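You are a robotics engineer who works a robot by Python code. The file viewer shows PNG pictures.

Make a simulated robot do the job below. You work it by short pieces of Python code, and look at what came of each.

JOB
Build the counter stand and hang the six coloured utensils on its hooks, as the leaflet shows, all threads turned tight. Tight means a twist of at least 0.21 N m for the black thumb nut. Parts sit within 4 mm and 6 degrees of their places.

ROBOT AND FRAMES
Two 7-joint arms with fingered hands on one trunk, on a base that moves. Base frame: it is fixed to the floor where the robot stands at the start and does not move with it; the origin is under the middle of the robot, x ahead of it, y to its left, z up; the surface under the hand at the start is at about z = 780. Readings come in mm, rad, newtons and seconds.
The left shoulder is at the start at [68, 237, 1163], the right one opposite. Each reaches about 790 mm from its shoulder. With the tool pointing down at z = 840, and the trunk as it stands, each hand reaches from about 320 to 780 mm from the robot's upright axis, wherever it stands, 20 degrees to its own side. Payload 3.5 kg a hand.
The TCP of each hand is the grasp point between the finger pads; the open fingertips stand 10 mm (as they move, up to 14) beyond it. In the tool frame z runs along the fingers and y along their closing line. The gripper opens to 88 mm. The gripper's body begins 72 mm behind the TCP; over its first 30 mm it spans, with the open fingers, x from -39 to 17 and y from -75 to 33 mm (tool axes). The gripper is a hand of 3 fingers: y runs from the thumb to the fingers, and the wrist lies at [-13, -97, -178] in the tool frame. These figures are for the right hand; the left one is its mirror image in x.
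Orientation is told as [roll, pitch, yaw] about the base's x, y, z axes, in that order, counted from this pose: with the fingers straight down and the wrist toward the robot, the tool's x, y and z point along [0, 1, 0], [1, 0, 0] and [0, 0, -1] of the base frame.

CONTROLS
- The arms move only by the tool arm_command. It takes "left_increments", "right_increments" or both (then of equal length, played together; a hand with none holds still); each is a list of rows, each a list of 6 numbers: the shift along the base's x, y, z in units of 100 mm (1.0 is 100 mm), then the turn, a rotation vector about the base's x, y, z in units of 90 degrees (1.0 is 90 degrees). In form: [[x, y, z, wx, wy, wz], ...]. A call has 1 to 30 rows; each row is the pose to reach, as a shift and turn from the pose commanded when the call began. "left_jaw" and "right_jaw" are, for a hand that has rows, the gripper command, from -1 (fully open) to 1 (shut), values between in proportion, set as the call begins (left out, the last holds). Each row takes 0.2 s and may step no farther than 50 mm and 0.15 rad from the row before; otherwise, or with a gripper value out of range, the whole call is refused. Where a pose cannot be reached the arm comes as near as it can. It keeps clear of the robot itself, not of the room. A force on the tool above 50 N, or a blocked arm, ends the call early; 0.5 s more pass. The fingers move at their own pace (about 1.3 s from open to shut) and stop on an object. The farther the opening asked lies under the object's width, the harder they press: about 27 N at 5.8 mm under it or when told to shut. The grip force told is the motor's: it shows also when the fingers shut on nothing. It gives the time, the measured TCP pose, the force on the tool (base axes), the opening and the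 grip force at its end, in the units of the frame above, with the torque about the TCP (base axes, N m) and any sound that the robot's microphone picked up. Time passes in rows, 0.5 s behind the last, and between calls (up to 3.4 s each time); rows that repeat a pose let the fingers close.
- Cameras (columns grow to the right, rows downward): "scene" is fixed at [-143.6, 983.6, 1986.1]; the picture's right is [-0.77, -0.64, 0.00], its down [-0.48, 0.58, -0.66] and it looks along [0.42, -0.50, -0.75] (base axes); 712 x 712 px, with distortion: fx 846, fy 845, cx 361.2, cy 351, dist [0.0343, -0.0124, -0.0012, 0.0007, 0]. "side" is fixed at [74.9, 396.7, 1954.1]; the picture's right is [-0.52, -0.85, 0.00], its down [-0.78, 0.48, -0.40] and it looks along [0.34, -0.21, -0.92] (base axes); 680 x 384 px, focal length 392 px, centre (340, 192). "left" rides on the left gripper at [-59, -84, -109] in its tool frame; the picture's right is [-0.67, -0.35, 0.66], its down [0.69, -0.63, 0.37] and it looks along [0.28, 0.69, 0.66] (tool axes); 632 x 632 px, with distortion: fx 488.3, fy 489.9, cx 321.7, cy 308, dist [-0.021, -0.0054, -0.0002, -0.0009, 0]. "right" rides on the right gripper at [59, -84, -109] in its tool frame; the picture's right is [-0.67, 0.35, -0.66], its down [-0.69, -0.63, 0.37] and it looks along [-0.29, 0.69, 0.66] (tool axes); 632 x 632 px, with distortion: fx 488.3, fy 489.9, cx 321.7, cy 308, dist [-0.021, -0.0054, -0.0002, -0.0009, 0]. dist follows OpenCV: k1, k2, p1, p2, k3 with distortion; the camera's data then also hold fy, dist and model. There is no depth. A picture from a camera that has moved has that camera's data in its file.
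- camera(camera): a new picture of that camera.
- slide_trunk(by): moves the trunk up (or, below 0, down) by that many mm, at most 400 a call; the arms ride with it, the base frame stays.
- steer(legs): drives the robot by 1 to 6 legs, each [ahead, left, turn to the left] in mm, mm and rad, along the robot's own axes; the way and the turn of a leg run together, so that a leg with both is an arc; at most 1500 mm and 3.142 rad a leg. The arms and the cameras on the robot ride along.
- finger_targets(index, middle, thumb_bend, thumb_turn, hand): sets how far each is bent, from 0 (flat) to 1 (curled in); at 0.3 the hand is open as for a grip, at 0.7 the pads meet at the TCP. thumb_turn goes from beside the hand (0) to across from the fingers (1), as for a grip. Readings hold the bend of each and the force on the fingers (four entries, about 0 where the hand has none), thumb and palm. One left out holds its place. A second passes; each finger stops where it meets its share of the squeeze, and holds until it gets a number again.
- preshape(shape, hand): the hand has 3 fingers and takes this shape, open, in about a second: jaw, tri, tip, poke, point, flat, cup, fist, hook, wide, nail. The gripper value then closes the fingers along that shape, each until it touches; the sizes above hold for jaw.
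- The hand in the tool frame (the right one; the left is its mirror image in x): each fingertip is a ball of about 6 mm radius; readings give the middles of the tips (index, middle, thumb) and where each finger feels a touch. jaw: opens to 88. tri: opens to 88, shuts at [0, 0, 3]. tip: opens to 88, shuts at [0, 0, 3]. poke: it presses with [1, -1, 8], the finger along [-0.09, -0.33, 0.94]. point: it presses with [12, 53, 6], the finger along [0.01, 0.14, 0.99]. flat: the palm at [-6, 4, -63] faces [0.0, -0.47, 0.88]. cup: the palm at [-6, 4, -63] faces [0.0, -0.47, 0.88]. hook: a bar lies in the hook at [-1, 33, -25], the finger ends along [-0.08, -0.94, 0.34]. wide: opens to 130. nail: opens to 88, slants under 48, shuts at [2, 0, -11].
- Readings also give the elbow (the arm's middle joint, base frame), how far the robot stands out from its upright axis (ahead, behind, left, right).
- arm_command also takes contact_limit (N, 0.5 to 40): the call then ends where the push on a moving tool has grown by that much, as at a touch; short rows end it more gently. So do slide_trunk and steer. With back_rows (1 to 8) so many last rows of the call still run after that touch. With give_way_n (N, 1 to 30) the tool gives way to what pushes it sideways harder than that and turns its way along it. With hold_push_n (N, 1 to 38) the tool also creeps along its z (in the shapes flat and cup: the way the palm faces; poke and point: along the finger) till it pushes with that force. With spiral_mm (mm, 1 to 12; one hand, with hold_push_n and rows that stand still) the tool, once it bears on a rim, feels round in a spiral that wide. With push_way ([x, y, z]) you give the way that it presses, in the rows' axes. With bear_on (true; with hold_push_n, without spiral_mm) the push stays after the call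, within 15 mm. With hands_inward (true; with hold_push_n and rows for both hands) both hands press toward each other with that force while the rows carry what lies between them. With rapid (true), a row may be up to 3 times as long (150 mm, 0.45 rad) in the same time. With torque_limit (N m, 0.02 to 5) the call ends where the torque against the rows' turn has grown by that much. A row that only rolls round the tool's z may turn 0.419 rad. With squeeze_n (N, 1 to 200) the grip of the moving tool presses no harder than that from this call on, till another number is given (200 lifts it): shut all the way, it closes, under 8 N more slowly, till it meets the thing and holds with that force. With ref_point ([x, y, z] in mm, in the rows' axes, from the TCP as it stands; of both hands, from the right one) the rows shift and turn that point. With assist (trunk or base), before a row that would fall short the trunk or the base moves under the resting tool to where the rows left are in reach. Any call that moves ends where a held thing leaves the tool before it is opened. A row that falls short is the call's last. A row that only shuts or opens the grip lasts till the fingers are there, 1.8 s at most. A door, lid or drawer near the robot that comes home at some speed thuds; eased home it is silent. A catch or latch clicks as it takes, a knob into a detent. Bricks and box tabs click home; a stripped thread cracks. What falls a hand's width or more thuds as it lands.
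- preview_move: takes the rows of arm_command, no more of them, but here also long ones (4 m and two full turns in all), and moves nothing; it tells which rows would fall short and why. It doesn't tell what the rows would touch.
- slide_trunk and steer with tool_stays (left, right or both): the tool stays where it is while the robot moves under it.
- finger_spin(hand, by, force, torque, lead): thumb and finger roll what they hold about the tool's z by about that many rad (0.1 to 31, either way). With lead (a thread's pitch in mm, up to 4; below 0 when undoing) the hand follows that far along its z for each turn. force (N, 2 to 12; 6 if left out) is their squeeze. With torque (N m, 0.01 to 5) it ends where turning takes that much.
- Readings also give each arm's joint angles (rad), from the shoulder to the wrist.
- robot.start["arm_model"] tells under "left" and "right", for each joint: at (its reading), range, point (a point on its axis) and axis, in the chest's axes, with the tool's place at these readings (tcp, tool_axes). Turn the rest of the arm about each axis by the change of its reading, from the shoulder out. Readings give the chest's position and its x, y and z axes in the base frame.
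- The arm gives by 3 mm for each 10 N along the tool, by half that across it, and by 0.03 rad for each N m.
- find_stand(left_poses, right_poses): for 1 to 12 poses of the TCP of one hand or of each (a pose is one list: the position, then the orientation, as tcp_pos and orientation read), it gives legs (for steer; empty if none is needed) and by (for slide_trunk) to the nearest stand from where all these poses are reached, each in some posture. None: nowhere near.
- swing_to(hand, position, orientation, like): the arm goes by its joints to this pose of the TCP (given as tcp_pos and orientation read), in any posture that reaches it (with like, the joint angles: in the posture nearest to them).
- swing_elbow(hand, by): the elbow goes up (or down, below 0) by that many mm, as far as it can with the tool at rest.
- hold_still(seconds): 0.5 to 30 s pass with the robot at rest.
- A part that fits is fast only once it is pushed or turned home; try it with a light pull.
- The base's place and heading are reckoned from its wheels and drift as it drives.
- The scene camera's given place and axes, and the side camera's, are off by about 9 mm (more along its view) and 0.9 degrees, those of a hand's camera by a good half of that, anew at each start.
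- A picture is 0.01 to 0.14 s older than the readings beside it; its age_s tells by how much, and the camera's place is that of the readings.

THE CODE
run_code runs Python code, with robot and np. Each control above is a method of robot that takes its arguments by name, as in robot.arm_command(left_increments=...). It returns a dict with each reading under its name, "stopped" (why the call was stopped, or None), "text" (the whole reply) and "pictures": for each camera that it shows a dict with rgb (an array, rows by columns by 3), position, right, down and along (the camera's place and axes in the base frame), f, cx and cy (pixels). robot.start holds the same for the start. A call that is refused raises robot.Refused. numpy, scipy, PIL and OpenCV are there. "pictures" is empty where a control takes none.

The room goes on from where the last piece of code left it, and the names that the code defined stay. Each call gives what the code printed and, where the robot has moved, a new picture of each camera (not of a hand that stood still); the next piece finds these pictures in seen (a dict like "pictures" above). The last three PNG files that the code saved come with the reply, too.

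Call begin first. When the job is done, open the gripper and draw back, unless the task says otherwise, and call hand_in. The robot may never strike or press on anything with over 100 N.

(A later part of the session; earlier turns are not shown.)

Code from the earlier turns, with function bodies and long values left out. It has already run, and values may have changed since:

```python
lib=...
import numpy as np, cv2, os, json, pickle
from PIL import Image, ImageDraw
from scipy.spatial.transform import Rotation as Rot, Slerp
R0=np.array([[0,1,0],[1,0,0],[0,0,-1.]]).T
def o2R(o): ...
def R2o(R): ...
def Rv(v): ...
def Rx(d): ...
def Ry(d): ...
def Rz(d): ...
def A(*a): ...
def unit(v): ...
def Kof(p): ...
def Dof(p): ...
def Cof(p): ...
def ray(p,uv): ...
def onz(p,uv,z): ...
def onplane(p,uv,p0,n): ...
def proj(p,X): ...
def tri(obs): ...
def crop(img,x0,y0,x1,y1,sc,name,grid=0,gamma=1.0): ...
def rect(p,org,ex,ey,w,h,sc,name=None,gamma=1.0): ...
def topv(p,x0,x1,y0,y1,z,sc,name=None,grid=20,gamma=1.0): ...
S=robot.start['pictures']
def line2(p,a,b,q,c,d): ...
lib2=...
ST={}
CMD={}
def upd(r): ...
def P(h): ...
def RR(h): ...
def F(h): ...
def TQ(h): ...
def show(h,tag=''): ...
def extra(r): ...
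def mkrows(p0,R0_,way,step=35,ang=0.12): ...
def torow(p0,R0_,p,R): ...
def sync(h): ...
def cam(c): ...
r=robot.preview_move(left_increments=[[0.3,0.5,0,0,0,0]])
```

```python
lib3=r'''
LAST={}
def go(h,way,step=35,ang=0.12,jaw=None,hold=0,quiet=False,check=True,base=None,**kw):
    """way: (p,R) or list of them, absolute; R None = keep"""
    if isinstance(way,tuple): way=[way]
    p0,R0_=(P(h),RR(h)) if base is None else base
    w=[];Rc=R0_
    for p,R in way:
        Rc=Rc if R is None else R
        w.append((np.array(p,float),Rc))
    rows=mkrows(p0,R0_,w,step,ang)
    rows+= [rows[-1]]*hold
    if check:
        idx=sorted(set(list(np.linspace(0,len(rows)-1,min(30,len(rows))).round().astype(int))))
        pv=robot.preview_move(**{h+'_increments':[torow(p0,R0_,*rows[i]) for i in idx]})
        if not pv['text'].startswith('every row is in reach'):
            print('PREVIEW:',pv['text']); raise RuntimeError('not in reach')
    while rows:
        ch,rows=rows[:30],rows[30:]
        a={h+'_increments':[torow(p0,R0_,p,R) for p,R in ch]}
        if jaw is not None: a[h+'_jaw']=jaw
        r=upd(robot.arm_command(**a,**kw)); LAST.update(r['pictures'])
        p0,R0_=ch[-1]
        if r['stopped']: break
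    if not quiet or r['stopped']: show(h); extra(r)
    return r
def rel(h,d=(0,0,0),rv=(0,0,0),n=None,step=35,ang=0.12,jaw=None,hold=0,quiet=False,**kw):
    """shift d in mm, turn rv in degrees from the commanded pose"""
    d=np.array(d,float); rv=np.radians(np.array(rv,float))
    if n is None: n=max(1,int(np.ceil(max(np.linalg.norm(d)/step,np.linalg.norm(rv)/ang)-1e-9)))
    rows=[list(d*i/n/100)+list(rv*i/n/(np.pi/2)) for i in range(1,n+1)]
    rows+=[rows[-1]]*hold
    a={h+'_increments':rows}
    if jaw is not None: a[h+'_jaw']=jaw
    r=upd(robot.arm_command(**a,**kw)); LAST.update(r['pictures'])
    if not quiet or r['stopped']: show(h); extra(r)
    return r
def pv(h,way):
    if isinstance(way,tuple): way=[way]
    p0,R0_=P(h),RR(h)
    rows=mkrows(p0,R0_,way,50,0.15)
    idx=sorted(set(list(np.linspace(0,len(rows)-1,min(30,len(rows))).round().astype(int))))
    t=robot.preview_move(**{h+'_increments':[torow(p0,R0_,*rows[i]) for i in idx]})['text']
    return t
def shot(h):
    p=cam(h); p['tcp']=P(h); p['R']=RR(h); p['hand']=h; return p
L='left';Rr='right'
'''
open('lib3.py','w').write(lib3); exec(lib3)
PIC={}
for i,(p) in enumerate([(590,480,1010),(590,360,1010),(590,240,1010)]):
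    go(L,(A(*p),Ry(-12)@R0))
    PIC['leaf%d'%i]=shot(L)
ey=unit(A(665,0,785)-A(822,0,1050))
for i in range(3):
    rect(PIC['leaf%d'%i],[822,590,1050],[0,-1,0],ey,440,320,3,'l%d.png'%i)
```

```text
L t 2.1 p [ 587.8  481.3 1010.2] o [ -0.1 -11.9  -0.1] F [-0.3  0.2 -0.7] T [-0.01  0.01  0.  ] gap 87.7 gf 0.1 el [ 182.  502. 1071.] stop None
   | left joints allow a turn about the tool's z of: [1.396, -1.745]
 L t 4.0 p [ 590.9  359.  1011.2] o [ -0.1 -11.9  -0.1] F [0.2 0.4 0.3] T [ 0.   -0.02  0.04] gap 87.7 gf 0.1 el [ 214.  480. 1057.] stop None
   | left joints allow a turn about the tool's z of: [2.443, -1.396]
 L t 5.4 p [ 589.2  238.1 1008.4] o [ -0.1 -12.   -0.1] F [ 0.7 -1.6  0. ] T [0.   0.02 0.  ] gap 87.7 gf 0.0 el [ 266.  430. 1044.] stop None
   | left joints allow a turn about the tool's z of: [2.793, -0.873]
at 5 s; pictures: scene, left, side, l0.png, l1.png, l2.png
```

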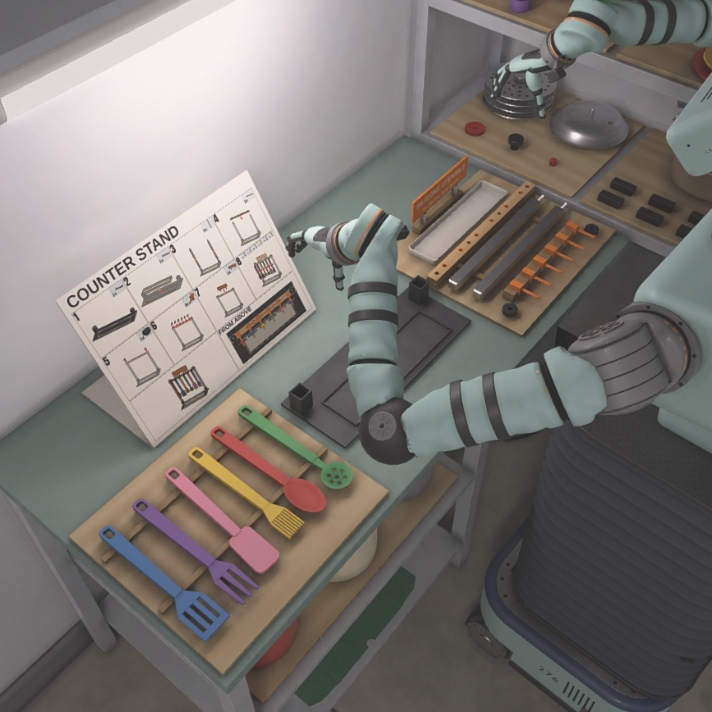

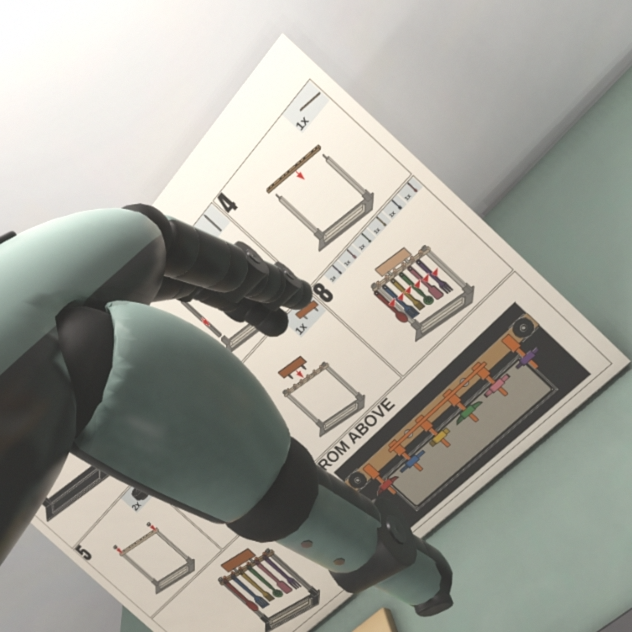

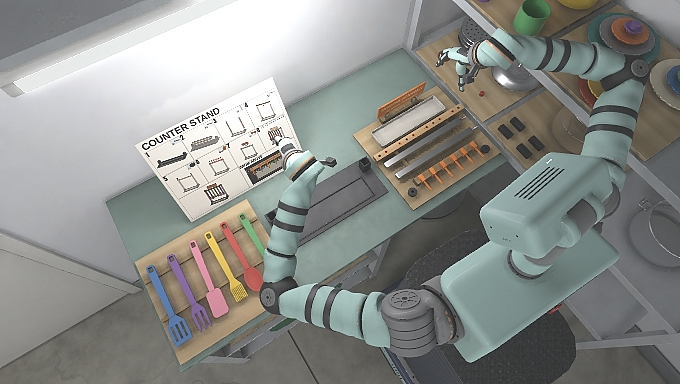

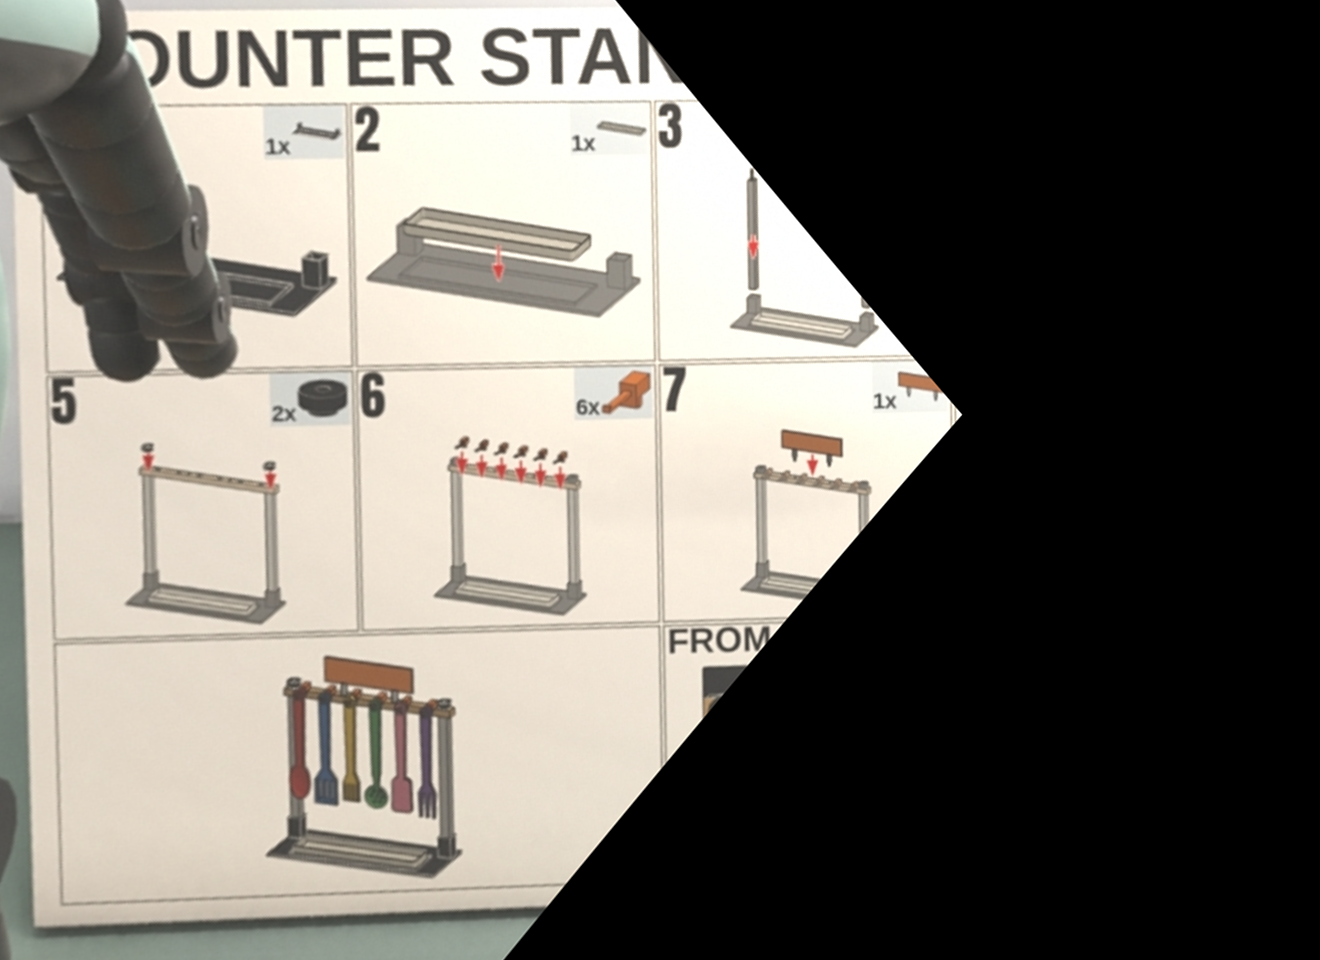

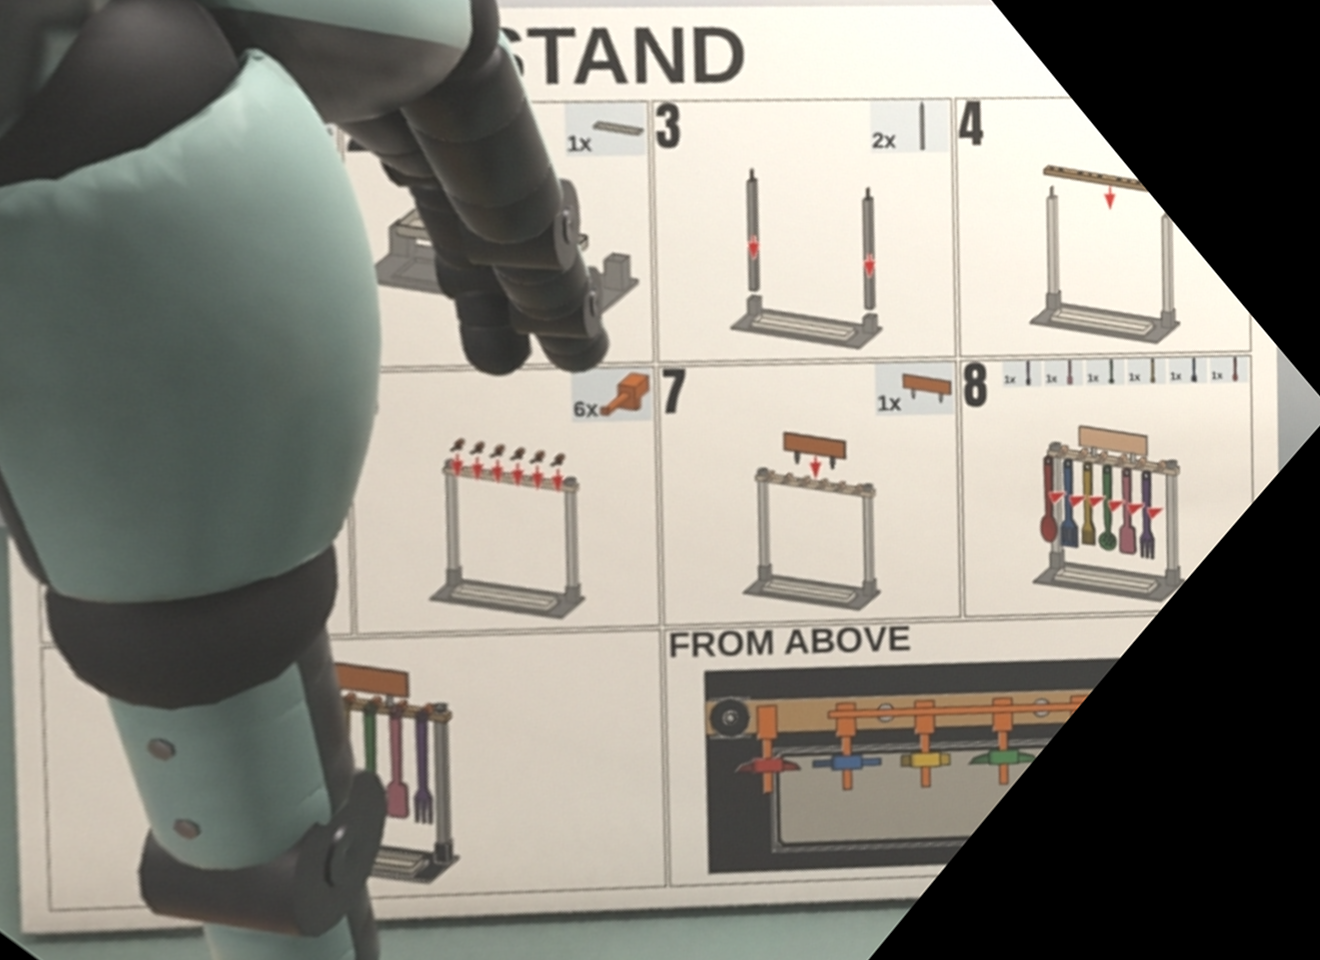

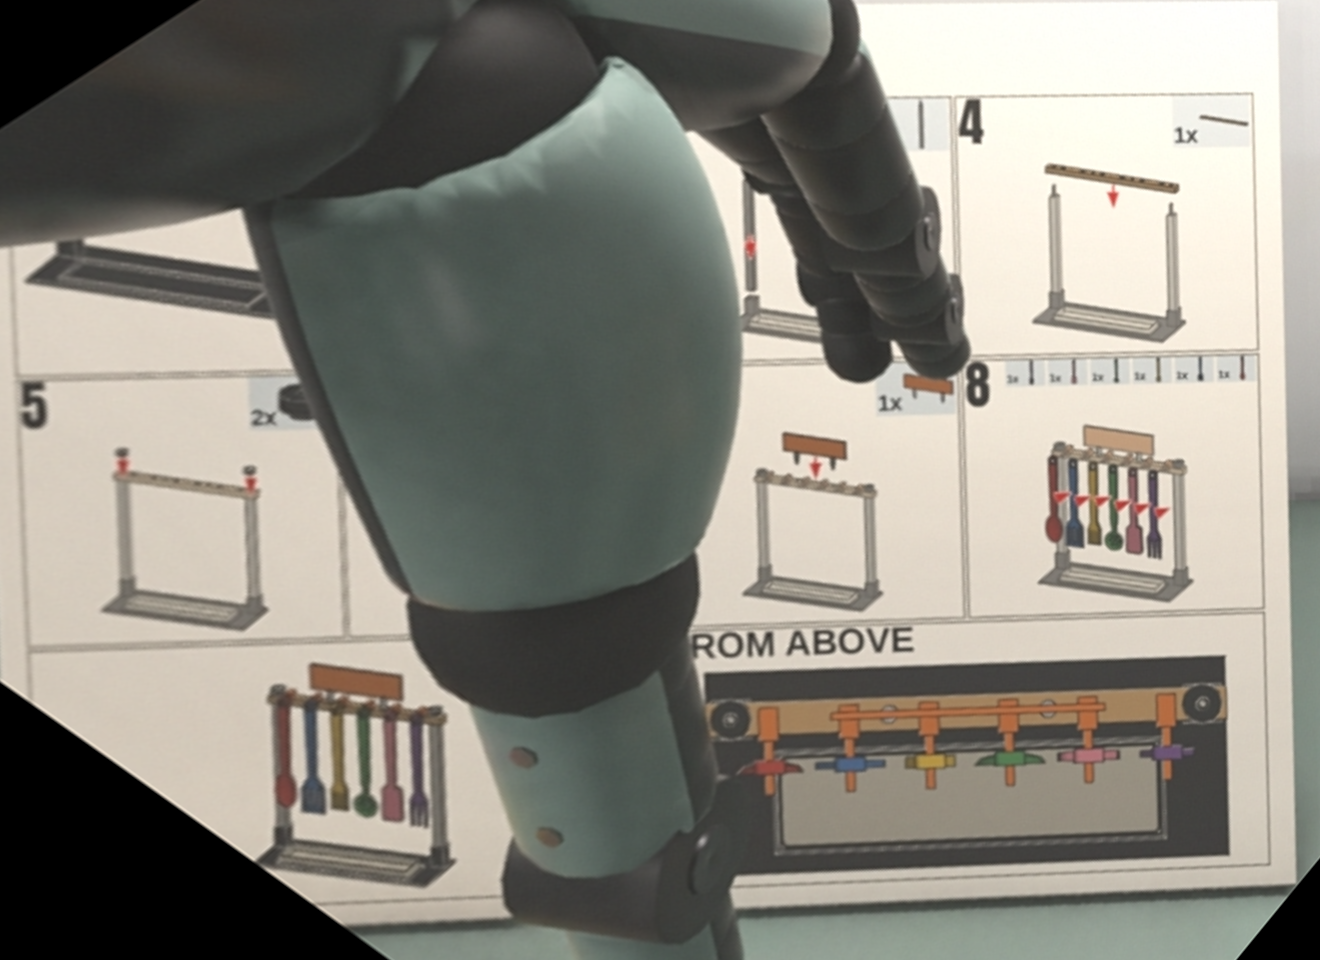

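```python
CAMT={'left':A(-59,-84,-109),'right':A(59,-84,-109)}
def camR(h):
    p=robot.start['pictures'][h]; return o2R(robot.start[h+'_orientation']).T@Cof(p), o2R(robot.start[h+'_orientation']).T@(p['position']-A(*robot.start[h+'_tcp_pos']))
print(camR(L),camR(Rr))
def lookpose(h,X,R,dist,uv):
    Ct,ct=camR(h)
    d=R@Ct@unit([(uv[0]-321.7)/488.3,(uv[1]-308)/489.9,1])
    return np.array(X,float)-d*dist-R@ct
X=A(822,590,1050)+A(0,-1,0)*322+ey*255
R=Ry(-5)@R0
p=lookpose(L,X,R,235,(470,320)); print(X,p)
go(L,(p,R)); PIC['leaf3']=shot(L)
rect(PIC['leaf3'],A(822,590-220,1050)+ey*200,[0,-1,0],ey,200,100,7,'l0.png')
rect(PIC['leaf0'],A(822,590-70,1050)+ey*205,[0,-1,0],ey,110,100,9,'l1.png')
rect(PIC['leaf0'],A(822,590-60,1050)+ey*115,[0,-1,0],ey,180,100,7,'l2.png')
```

```text
(array([[-0.67 ,  0.686,  0.283],
       [-0.349, -0.628,  0.695],
       [ 0.655,  0.367,  0.66 ]]), array([ -60.14 ,  -84.298, -108.392])) (array([[-0.671, -0.684, -0.286],
       [ 0.347, -0.631,  0.694],
       [-0.655,  0.366,  0.661]]), array([  59.767,  -83.393, -111.917]))
[692.023 268.    830.612] [639.895 306.473 913.203]
 L t 6.7 p [641.7 306.3 914.2] o [ 0.  -5.1  0.1] F [-0.3  0.5  0.1] T [-0.01  0.    0.01] gap 87.7 gf 0.0 el [ 266.  423. 1026.] stop None
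   | left joints allow a turn about the tool's z of: [1.396, -1.92]
at 7 s; pictures: scene, left, side, l0.png, l1.png, l2.png
```

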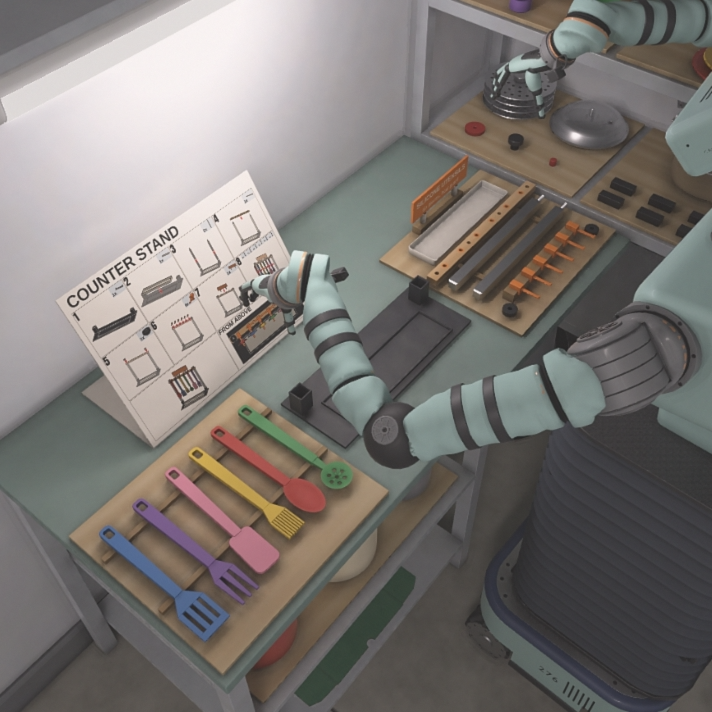

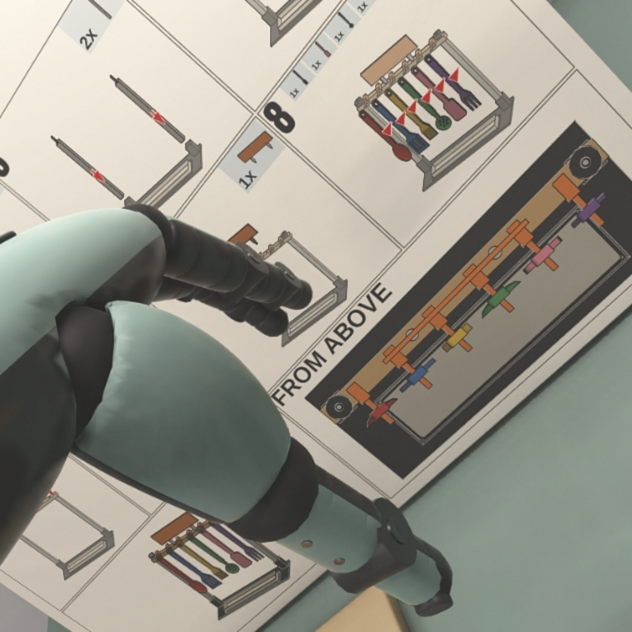

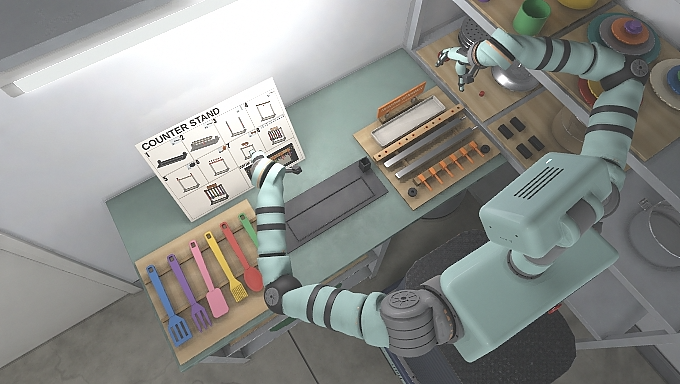

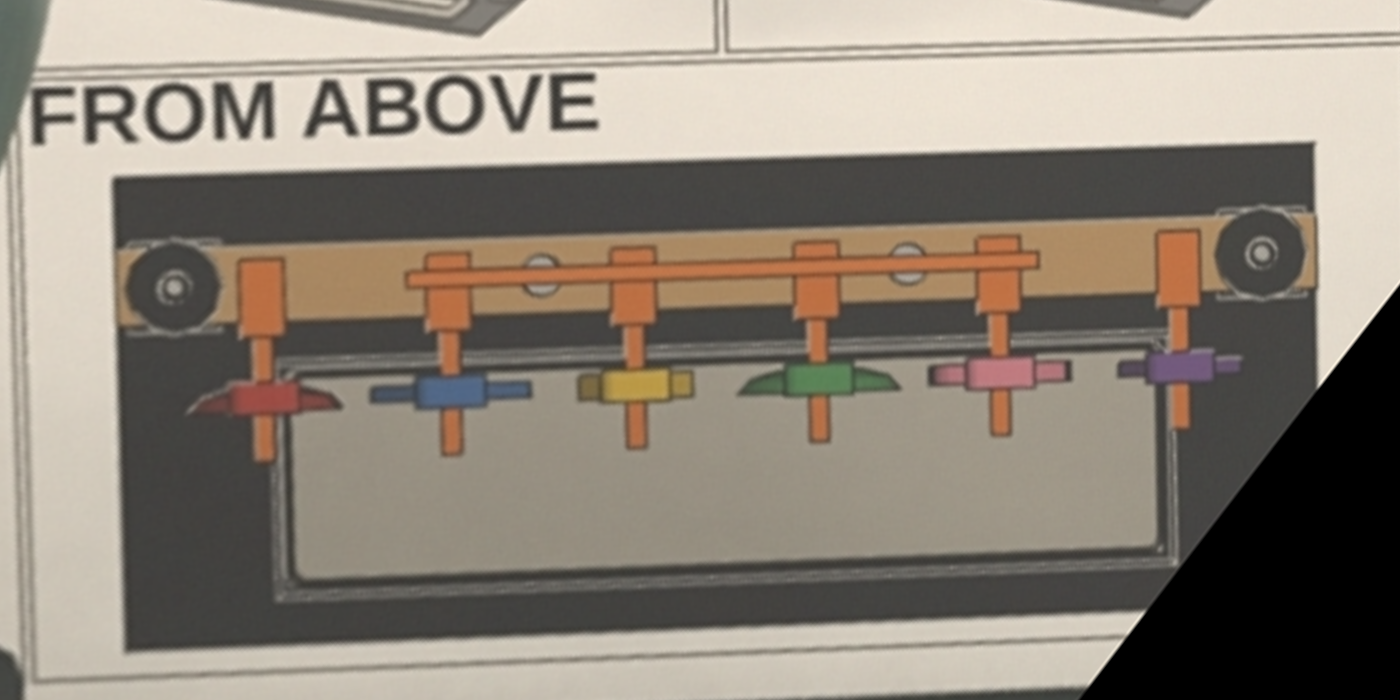

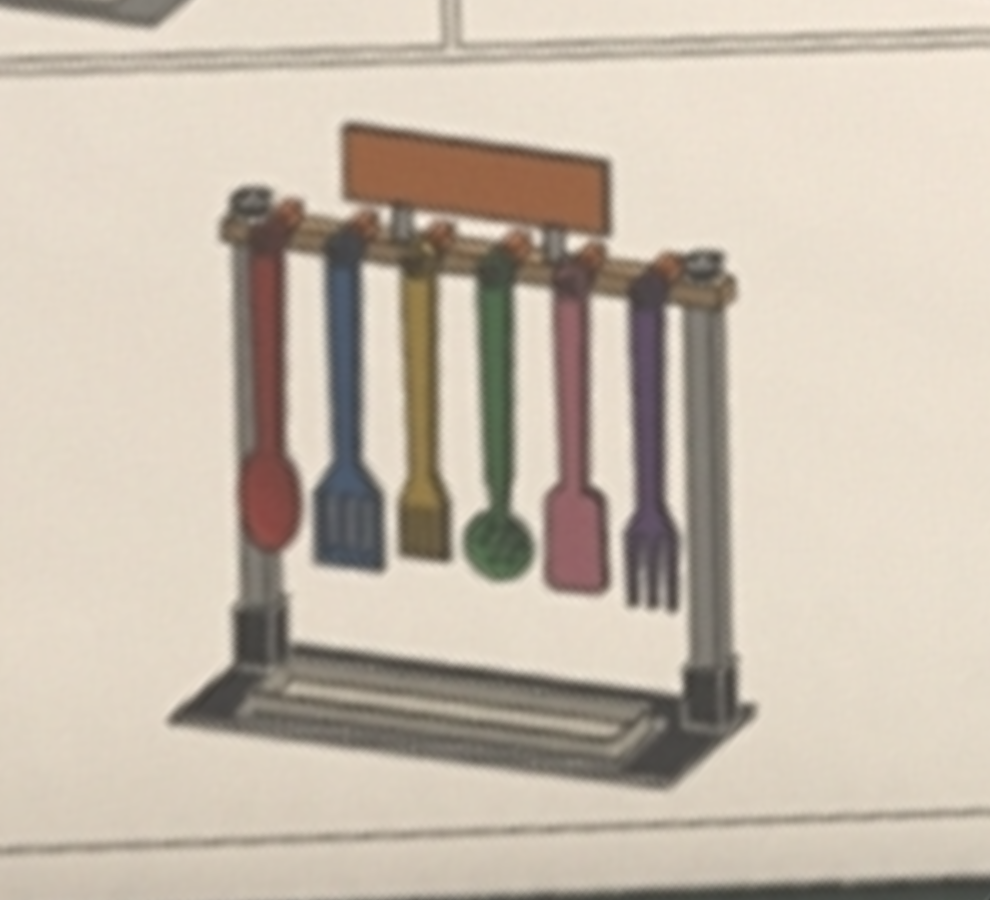

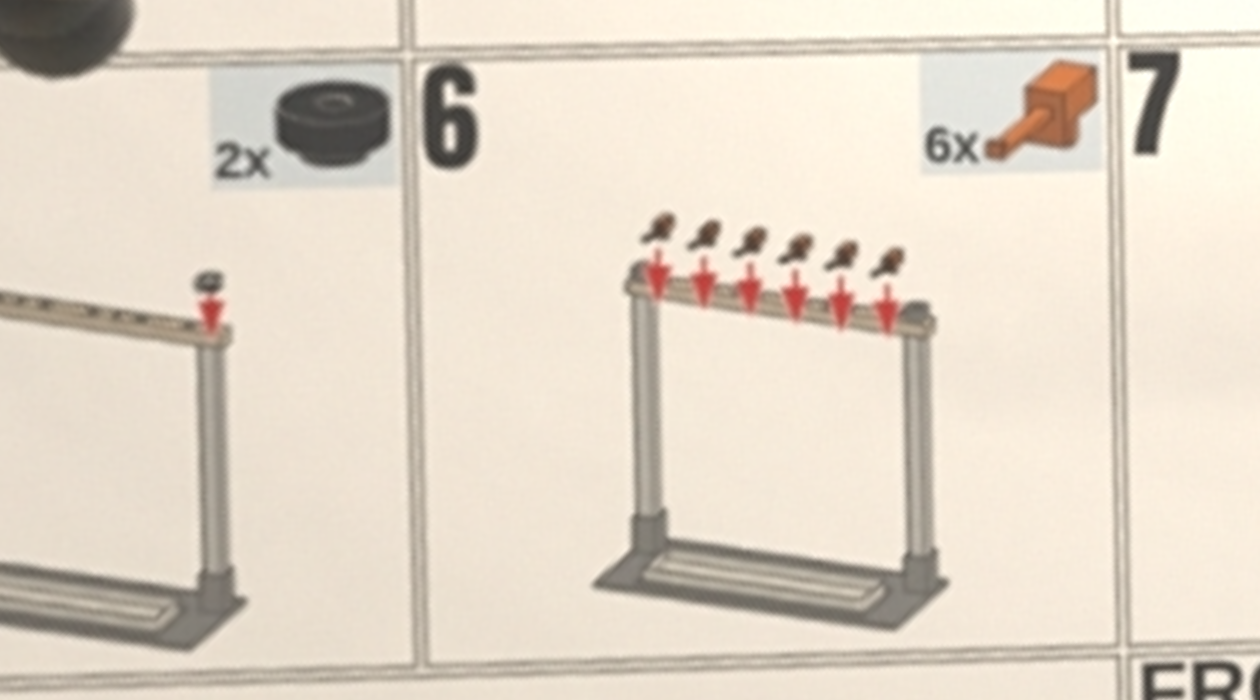

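```python
go(L,(A(480,260,1050),R0))
r=upd(robot.steer(legs=[[0,190,0]])); print(r['text'])
```

```text
L t 8.5 p [ 478.6  261.4 1048.7] o [ 0.6 -0.3  0.3] F [ 0.7 -0.1 -0.9] T [ 0.   -0.01  0.01] gap 87.7 gf 0.0 el [ 228.  491. 1114.] stop None
   | left joints allow a turn about the tool's z of: [1.92, -0.873]
time_s: 10.5
left_tcp_pos: [479.0, 447.9, 1048.9]
left_orientation: [0.002, 0.0, 0.003]
left_wrist_force: [0.1, 0.8, -0.4]
left_wrist_torque: [-0.02, 0.03, 0.04]
left_finger_gap: 87.7
left_grip_force: 0.1
left_shape: jaw
left_bend: [0.3, 0.3, 0.3, 0.97]
left_finger forces: [0.1, 0.1, 0.0, 0.1, 0.0, 0.1]
left_fingertips: [[-4.8, 49.5, 2.1], [8.6, 50.4, 3.1], [0.5, -50.0, 1.0]]
left_joint angles: [0.908, 1.225, -0.38, 2.178, 1.719, -1.979, 1.592]
left_elbow: [228.3, 672.4, 1116.6]
right_tcp_pos: [528.6, -53.0, 1108.7]
right_orientation: [-0.002, 0.001, 0.0]
right_wrist_force: [0.0, 0.2, 0.2]
right_wrist_torque: [-0.03, 0.02, -0.01]
right_finger_gap: 87.7
right_grip_force: 0.1
right_shape: jaw
right_bend: [0.3, 0.3, 0.3, 0.97]
right_finger forces: [0.1, 0.0, 0.0, 0.1, 0.0, 0.1]
right_fingertips: [[4.3, 49.6, 1.3], [-9.2, 49.5, 3.7], [-0.5, -50.8, 1.1]]
right_joint angles: [1.676, 1.382, -1.189, 1.951, -2.26, 1.557, -2.587]
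right_elbow: [245.5, -283.1, 1252.7]
trunk travel left (down, up): [-234.0, 220.0]
robot x, y, heading: [0.2, 181.4, -0.0]
stands out: [594.0, 230.0, 566.0, 534.0]
chest position: [10.6, 185.5, 1157.9]
chest axes: [[0.9913, -0.0013, -0.1317], [0.0011, 1.0, -0.0018], [0.1317, 0.0017, 0.9913]]
at 11 s; pictures: scene, right, left, side
```

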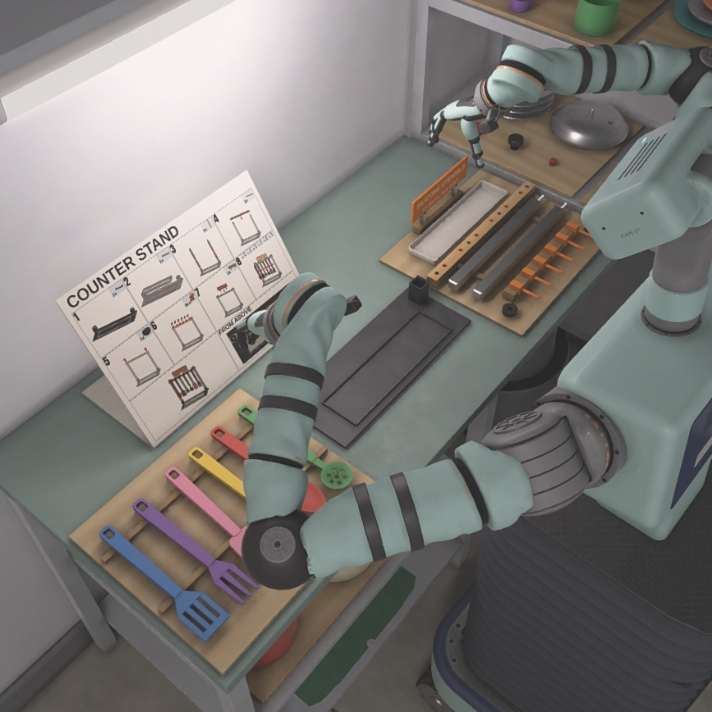

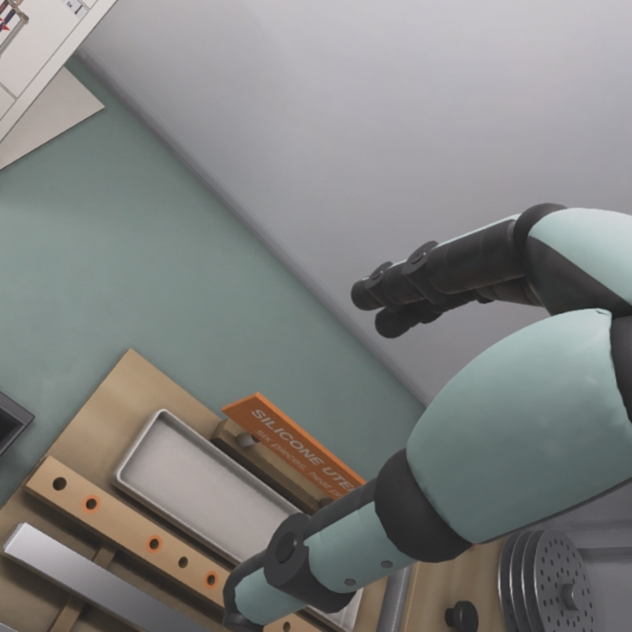

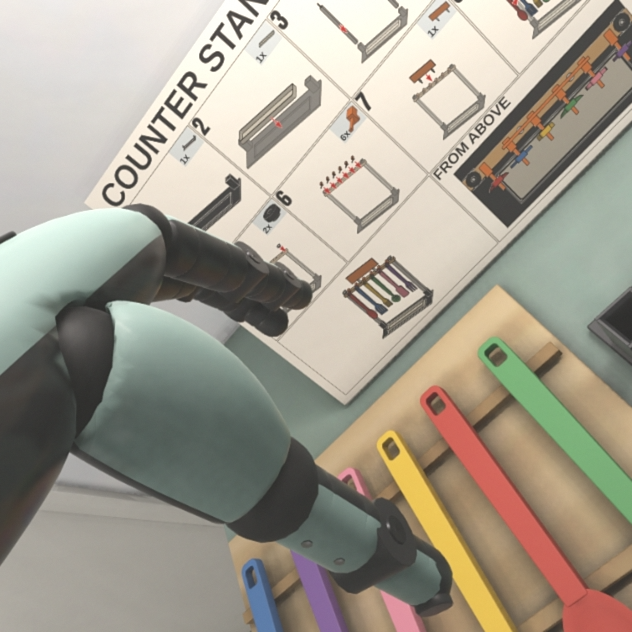

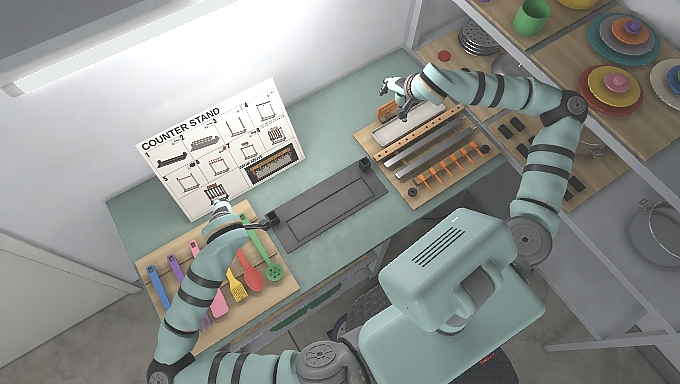

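```python
def camT(p): return p['R'].T@Cof(p), p['R'].T@(p['position']-p['tcp'])
for k in ['leaf0','leaf1','leaf2','leaf3']:
    C,t=camT(PIC[k]); print(t, np.degrees(Rot.from_matrix(C@camR(L)[0].T).as_rotvec()))
CAL={'right':[],'left':[]}
for p,R in [(A(500,-90,1030),R0),(A(490,-170,1000),Ry(10)@R0)]:
    go(Rr,(p,R),hold=2); CAL[Rr].append(shot(Rr)); print(camT(CAL[Rr][-1])[1])
Image.fromarray(CAL[Rr][0]['rgb']).save('a.png')
```

```text
[ -57.725  -82.299 -109.134] [ 0.07   0.014 -0.101]
[ -59.721  -84.406 -109.839] [ 0.033  0.171 -0.058]
[ -59.72   -83.334 -110.644] [ 0.116  0.09  -0.227]
[ -59.31   -85.466 -109.028] [-0.016  0.072 -0.07 ]
 R t 12.4 p [ 497.7  -90.1 1031.6] o [0.  0.1 0. ] F [0.8 0.1 0.3] T [0.   0.01 0.  ] gap 87.7 gf 0.1 el [ 207. -316. 1228.] stop None
   | right joints allow a turn about the tool's z of: [6.109, -0.349]
[  60.3    -84.71  -110.215]
 R t 13.7 p [ 489.6 -171.1 1000.7] o [ 0.  10.3  0.1] F [ 0.9 -0.2  0.6] T [-0.01  0.01 -0.03] gap 87.7 gf 0.1 el [ 177. -328. 1226.] stop None
   | right joints allow a turn about the tool's z of: [5.934, -0.175]
[  57.763  -83.846 -109.318]
at 14 s; pictures: scene, right, side, a.png
```

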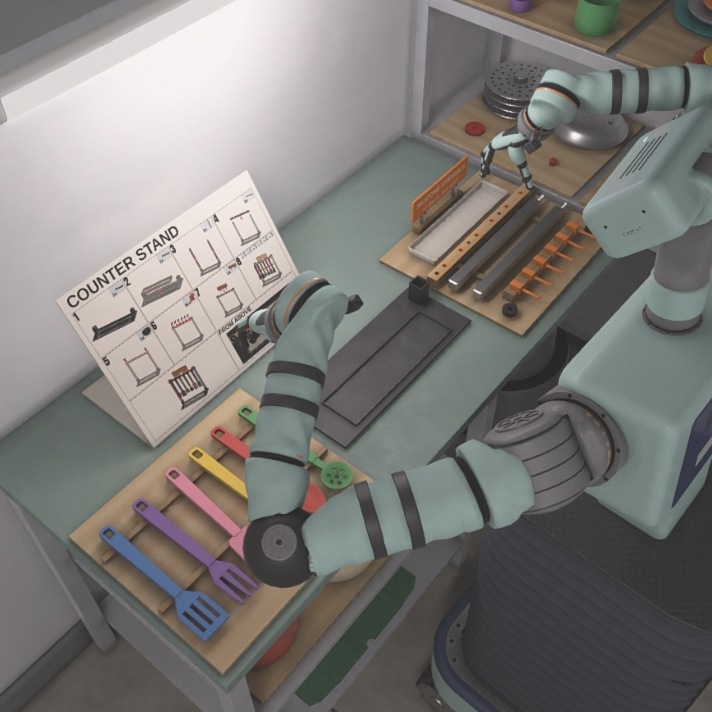

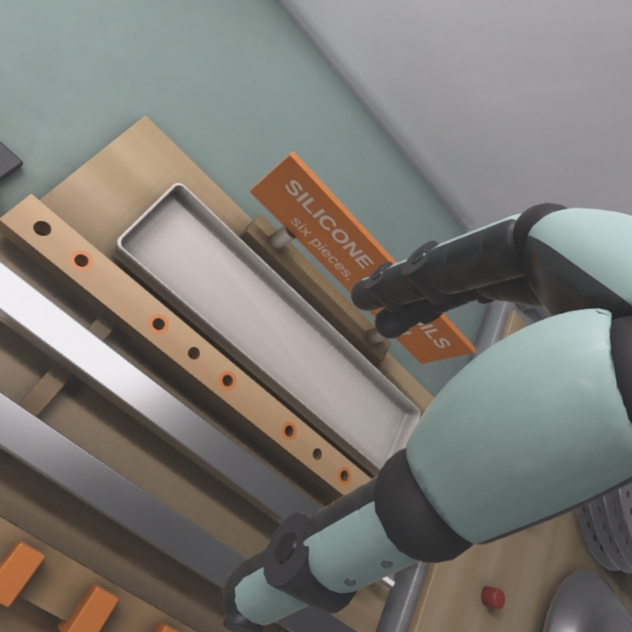

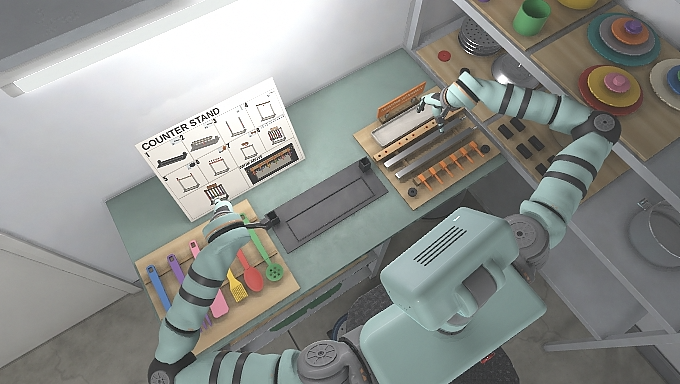

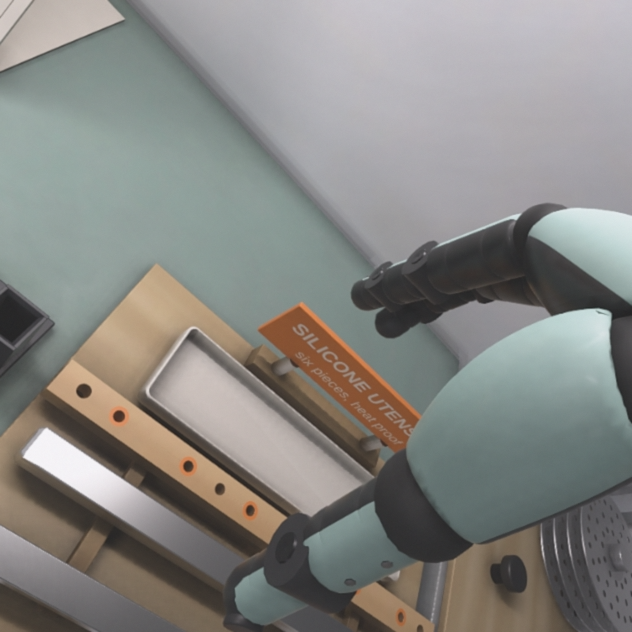

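```python
lib4=r'''
from scipy.optimize import least_squares
AM=robot.start['arm_model']
def chest(): return np.array(ST['chest position'],float), np.array(ST['chest axes'],float).T
def fk(h,q,ch=None,allp=False):
    m=AM[h]; R=np.eye(3); t=np.zeros(3); pts=[]
    for i in range(7):
        a=np.array(m['axis'][i]); a=a/np.linalg.norm(a); p=np.array(m['point'][i])
        pts.append(R@p+t)
        Ri=Rv(a*(q[i]-m['at'][i]))
        t=R@(p-Ri@p)+t; R=R@Ri
    c,C=chest() if ch is None else ch
    p=c+C@(R@np.array(m['tcp'])+t); Rt=C@R@np.array(m['tool_axes']).T
    if allp: return p,Rt,np.array([c+C@x for x in pts])
    return p,Rt
def Q(h): return np.array(ST[h+'_joint angles'],float)
def ik(h,p,R,q0=None,w=0.5,ch=None,mg=0.05):
    q0=Q(h) if q0 is None else np.array(q0,float)
    rg=np.array(AM[h]['range']); lo,hi=rg[:,0]+mg,rg[:,1]-mg
    def f(q):
        a,B=fk(h,q,ch)
        return np.r_[a-p,200*Rot.from_matrix(B@R.T).as_rotvec(),w*(q-q0)]
    s=least_squares(f,np.clip(q0,lo+1e-3,hi-1e-3),bounds=(lo,hi),max_nfev=60)
    return s.x,np.linalg.norm(s.fun[:6])
def iks(h,p,R,n=20,ch=None,seed=0):
    rg=np.array(AM[h]['range']); rs=np.random.RandomState(seed); out=[]
    for i in range(n):
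        q0=A(1,1,-0.5,1.8,0,0,0)+rs.uniform(-1,1,7)*A(.8,.6,.8,.4,2.5,2.5,2.5)
        q,e=ik(h,p,R,q0,w=0.3,ch=ch)
        if e<1.5: out.append((min((q-rg[:,0]).min(),(rg[:,1]-q).min()),q))
    out.sort(key=lambda x:-x[0]); return out
'''
open('lib4.py','w').write(lib4); exec(lib4)
for h in (L,Rr):
    p,R,pts=fk(h,Q(h),allp=True); print(h,Q(h),p,P(h),np.degrees(R2o(R)),'\n',pts)
for i in range(5):
    rel(Rr,(0,0,3*(-1)**i),hold=2,quiet=True); s_=shot(Rr)
    print(P(Rr), s_['position']-s_['R']@CAMT[Rr], fk(Rr,Q(Rr))[0], np.degrees(ST['right_orientation']), ST['chest position'])
```

```text
left [ 0.909  1.225 -0.382  2.178  1.719 -1.979  1.592] [ 474.582  443.975 1051.137] [ 479.1  443.9 1048.6] [ 0.251 -0.145  0.202] 
 [[  46.728  355.253 1153.849]
 [  63.324  420.353 1159.094]
 [ 104.658  499.081 1143.037]
 [ 225.719  671.971 1115.874]
 [ 291.133  612.462 1153.003]
 [ 377.207  455.45  1228.722]
 [ 410.467  455.827 1184.904]]
right [ 1.363  1.628 -1.229  1.946 -2.056  1.26  -2.763] [ 485.388 -172.906 1002.674] [ 489.6 -171.1 1000.7] [ 0.009 10.021 -0.02 ] 
 [[  46.265    9.253 1153.715]
 [  67.524  -53.591 1166.242]
 [  91.239 -138.643 1184.962]
 [ 174.505 -329.949 1226.872]
 [ 265.13  -299.115 1219.921]
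 [ 420.88  -185.625 1194.651]
 [ 445.867 -185.627 1145.64 ]]
[ 490.  -172.8 1001.7] [ 491.254 -171.036 1003.412] [ 486.091 -173.326 1005.117] [ 0.    10.141  0.057] [10.6, 182.1, 1157.7]
[ 491.  -171.6 1001.1] [ 490.954 -172.836 1001.412] [ 486.504 -173.098 1002.442] [ 0.    10.141  0.057] [10.5, 182.1, 1157.7]
[ 489.3 -173.1 1002.4] [ 490.454 -171.936 1002.312] [ 486.455 -172.555 1005.425] [ 0.    10.141  0.057] [10.4, 182.1, 1157.7]
[ 491.3 -171.8  999.8] [ 491.354 -171.336  999.812] [ 487.003 -171.917 1002.861] [ 0.    10.141  0.057] [10.5, 182.1, 1157.7]
[ 490.2 -172.2 1001.7] [ 490.754 -172.636 1003.612] [ 486.193 -172.593 1005.38 ] [ 0.    10.141  0.057] [10.4, 182.1, 1157.7]
at 17 s; pictures: scene, side
```

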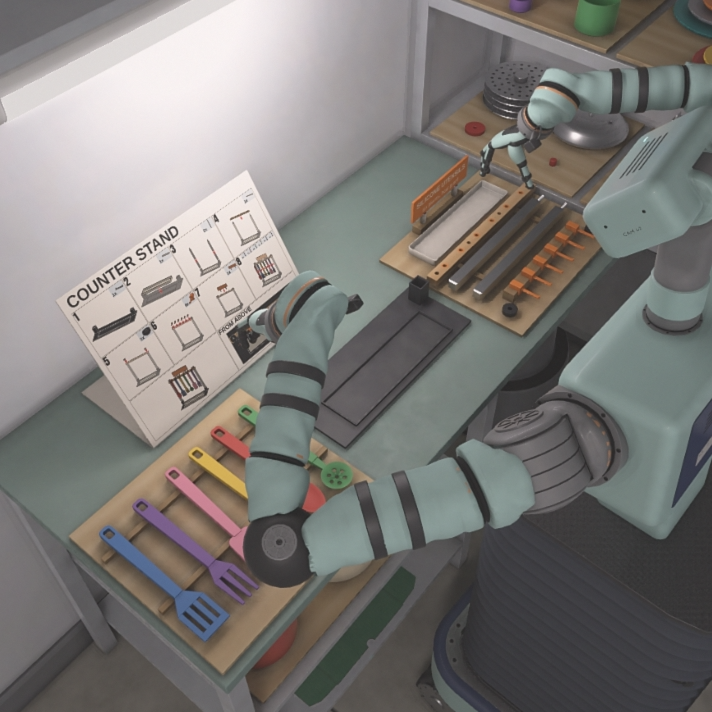

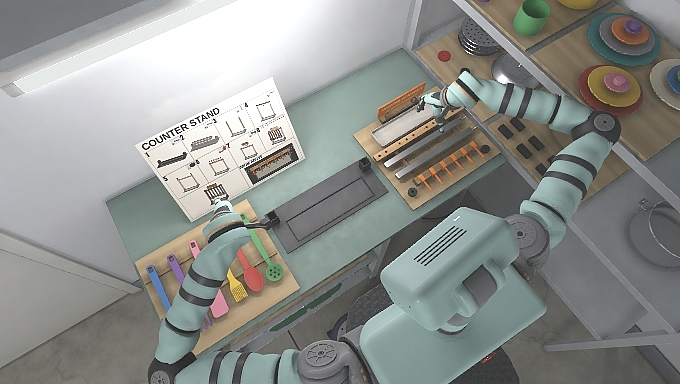

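```python
go(Rr,(A(520,20,1130),R0))
q=Q(Rr); like=q.copy(); like[4]+=np.pi; like[5]*=-1; like[6]+=np.pi
print(q,like)
# path of the joint-space swing
for s_ in np.linspace(0,1,7):
    p,R,pts=fk(Rr,q+(like-q)*s_,allp=True); print(p.round(),pts[3].round())
print(P(L))
```

```text
R t 19.2 p [ 520.8   22.1 1130.2] o [-0.1 -0.3 -0.3] F [ 0.2  1.  -0.7] T [0.02 0.01 0.03] gap 87.7 gf 0.1 el [ 285. -243. 1266.] stop None
   | right joints allow a turn about the tool's z of: [5.585, -0.524]
[ 1.799  1.192 -1.204  1.943 -2.344  1.724 -2.48 ] [ 1.799  1.192 -1.204  1.943  0.798 -1.724  0.662]
[ 516.   21. 1133.] [ 284. -242. 1267.]
[ 487.  130. 1162.] [ 284. -242. 1267.]
[ 464.  199. 1256.] [ 284. -242. 1267.]
[ 490.  190. 1365.] [ 284. -242. 1267.]
[ 555.  114. 1415.] [ 284. -242. 1267.]
[ 607.   15. 1384.] [ 284. -242. 1267.]
[ 605.  -69. 1311.] [ 284. -242. 1267.]
[ 478.9  444.1 1048.7]
at 19 s; pictures: scene, right, side
```

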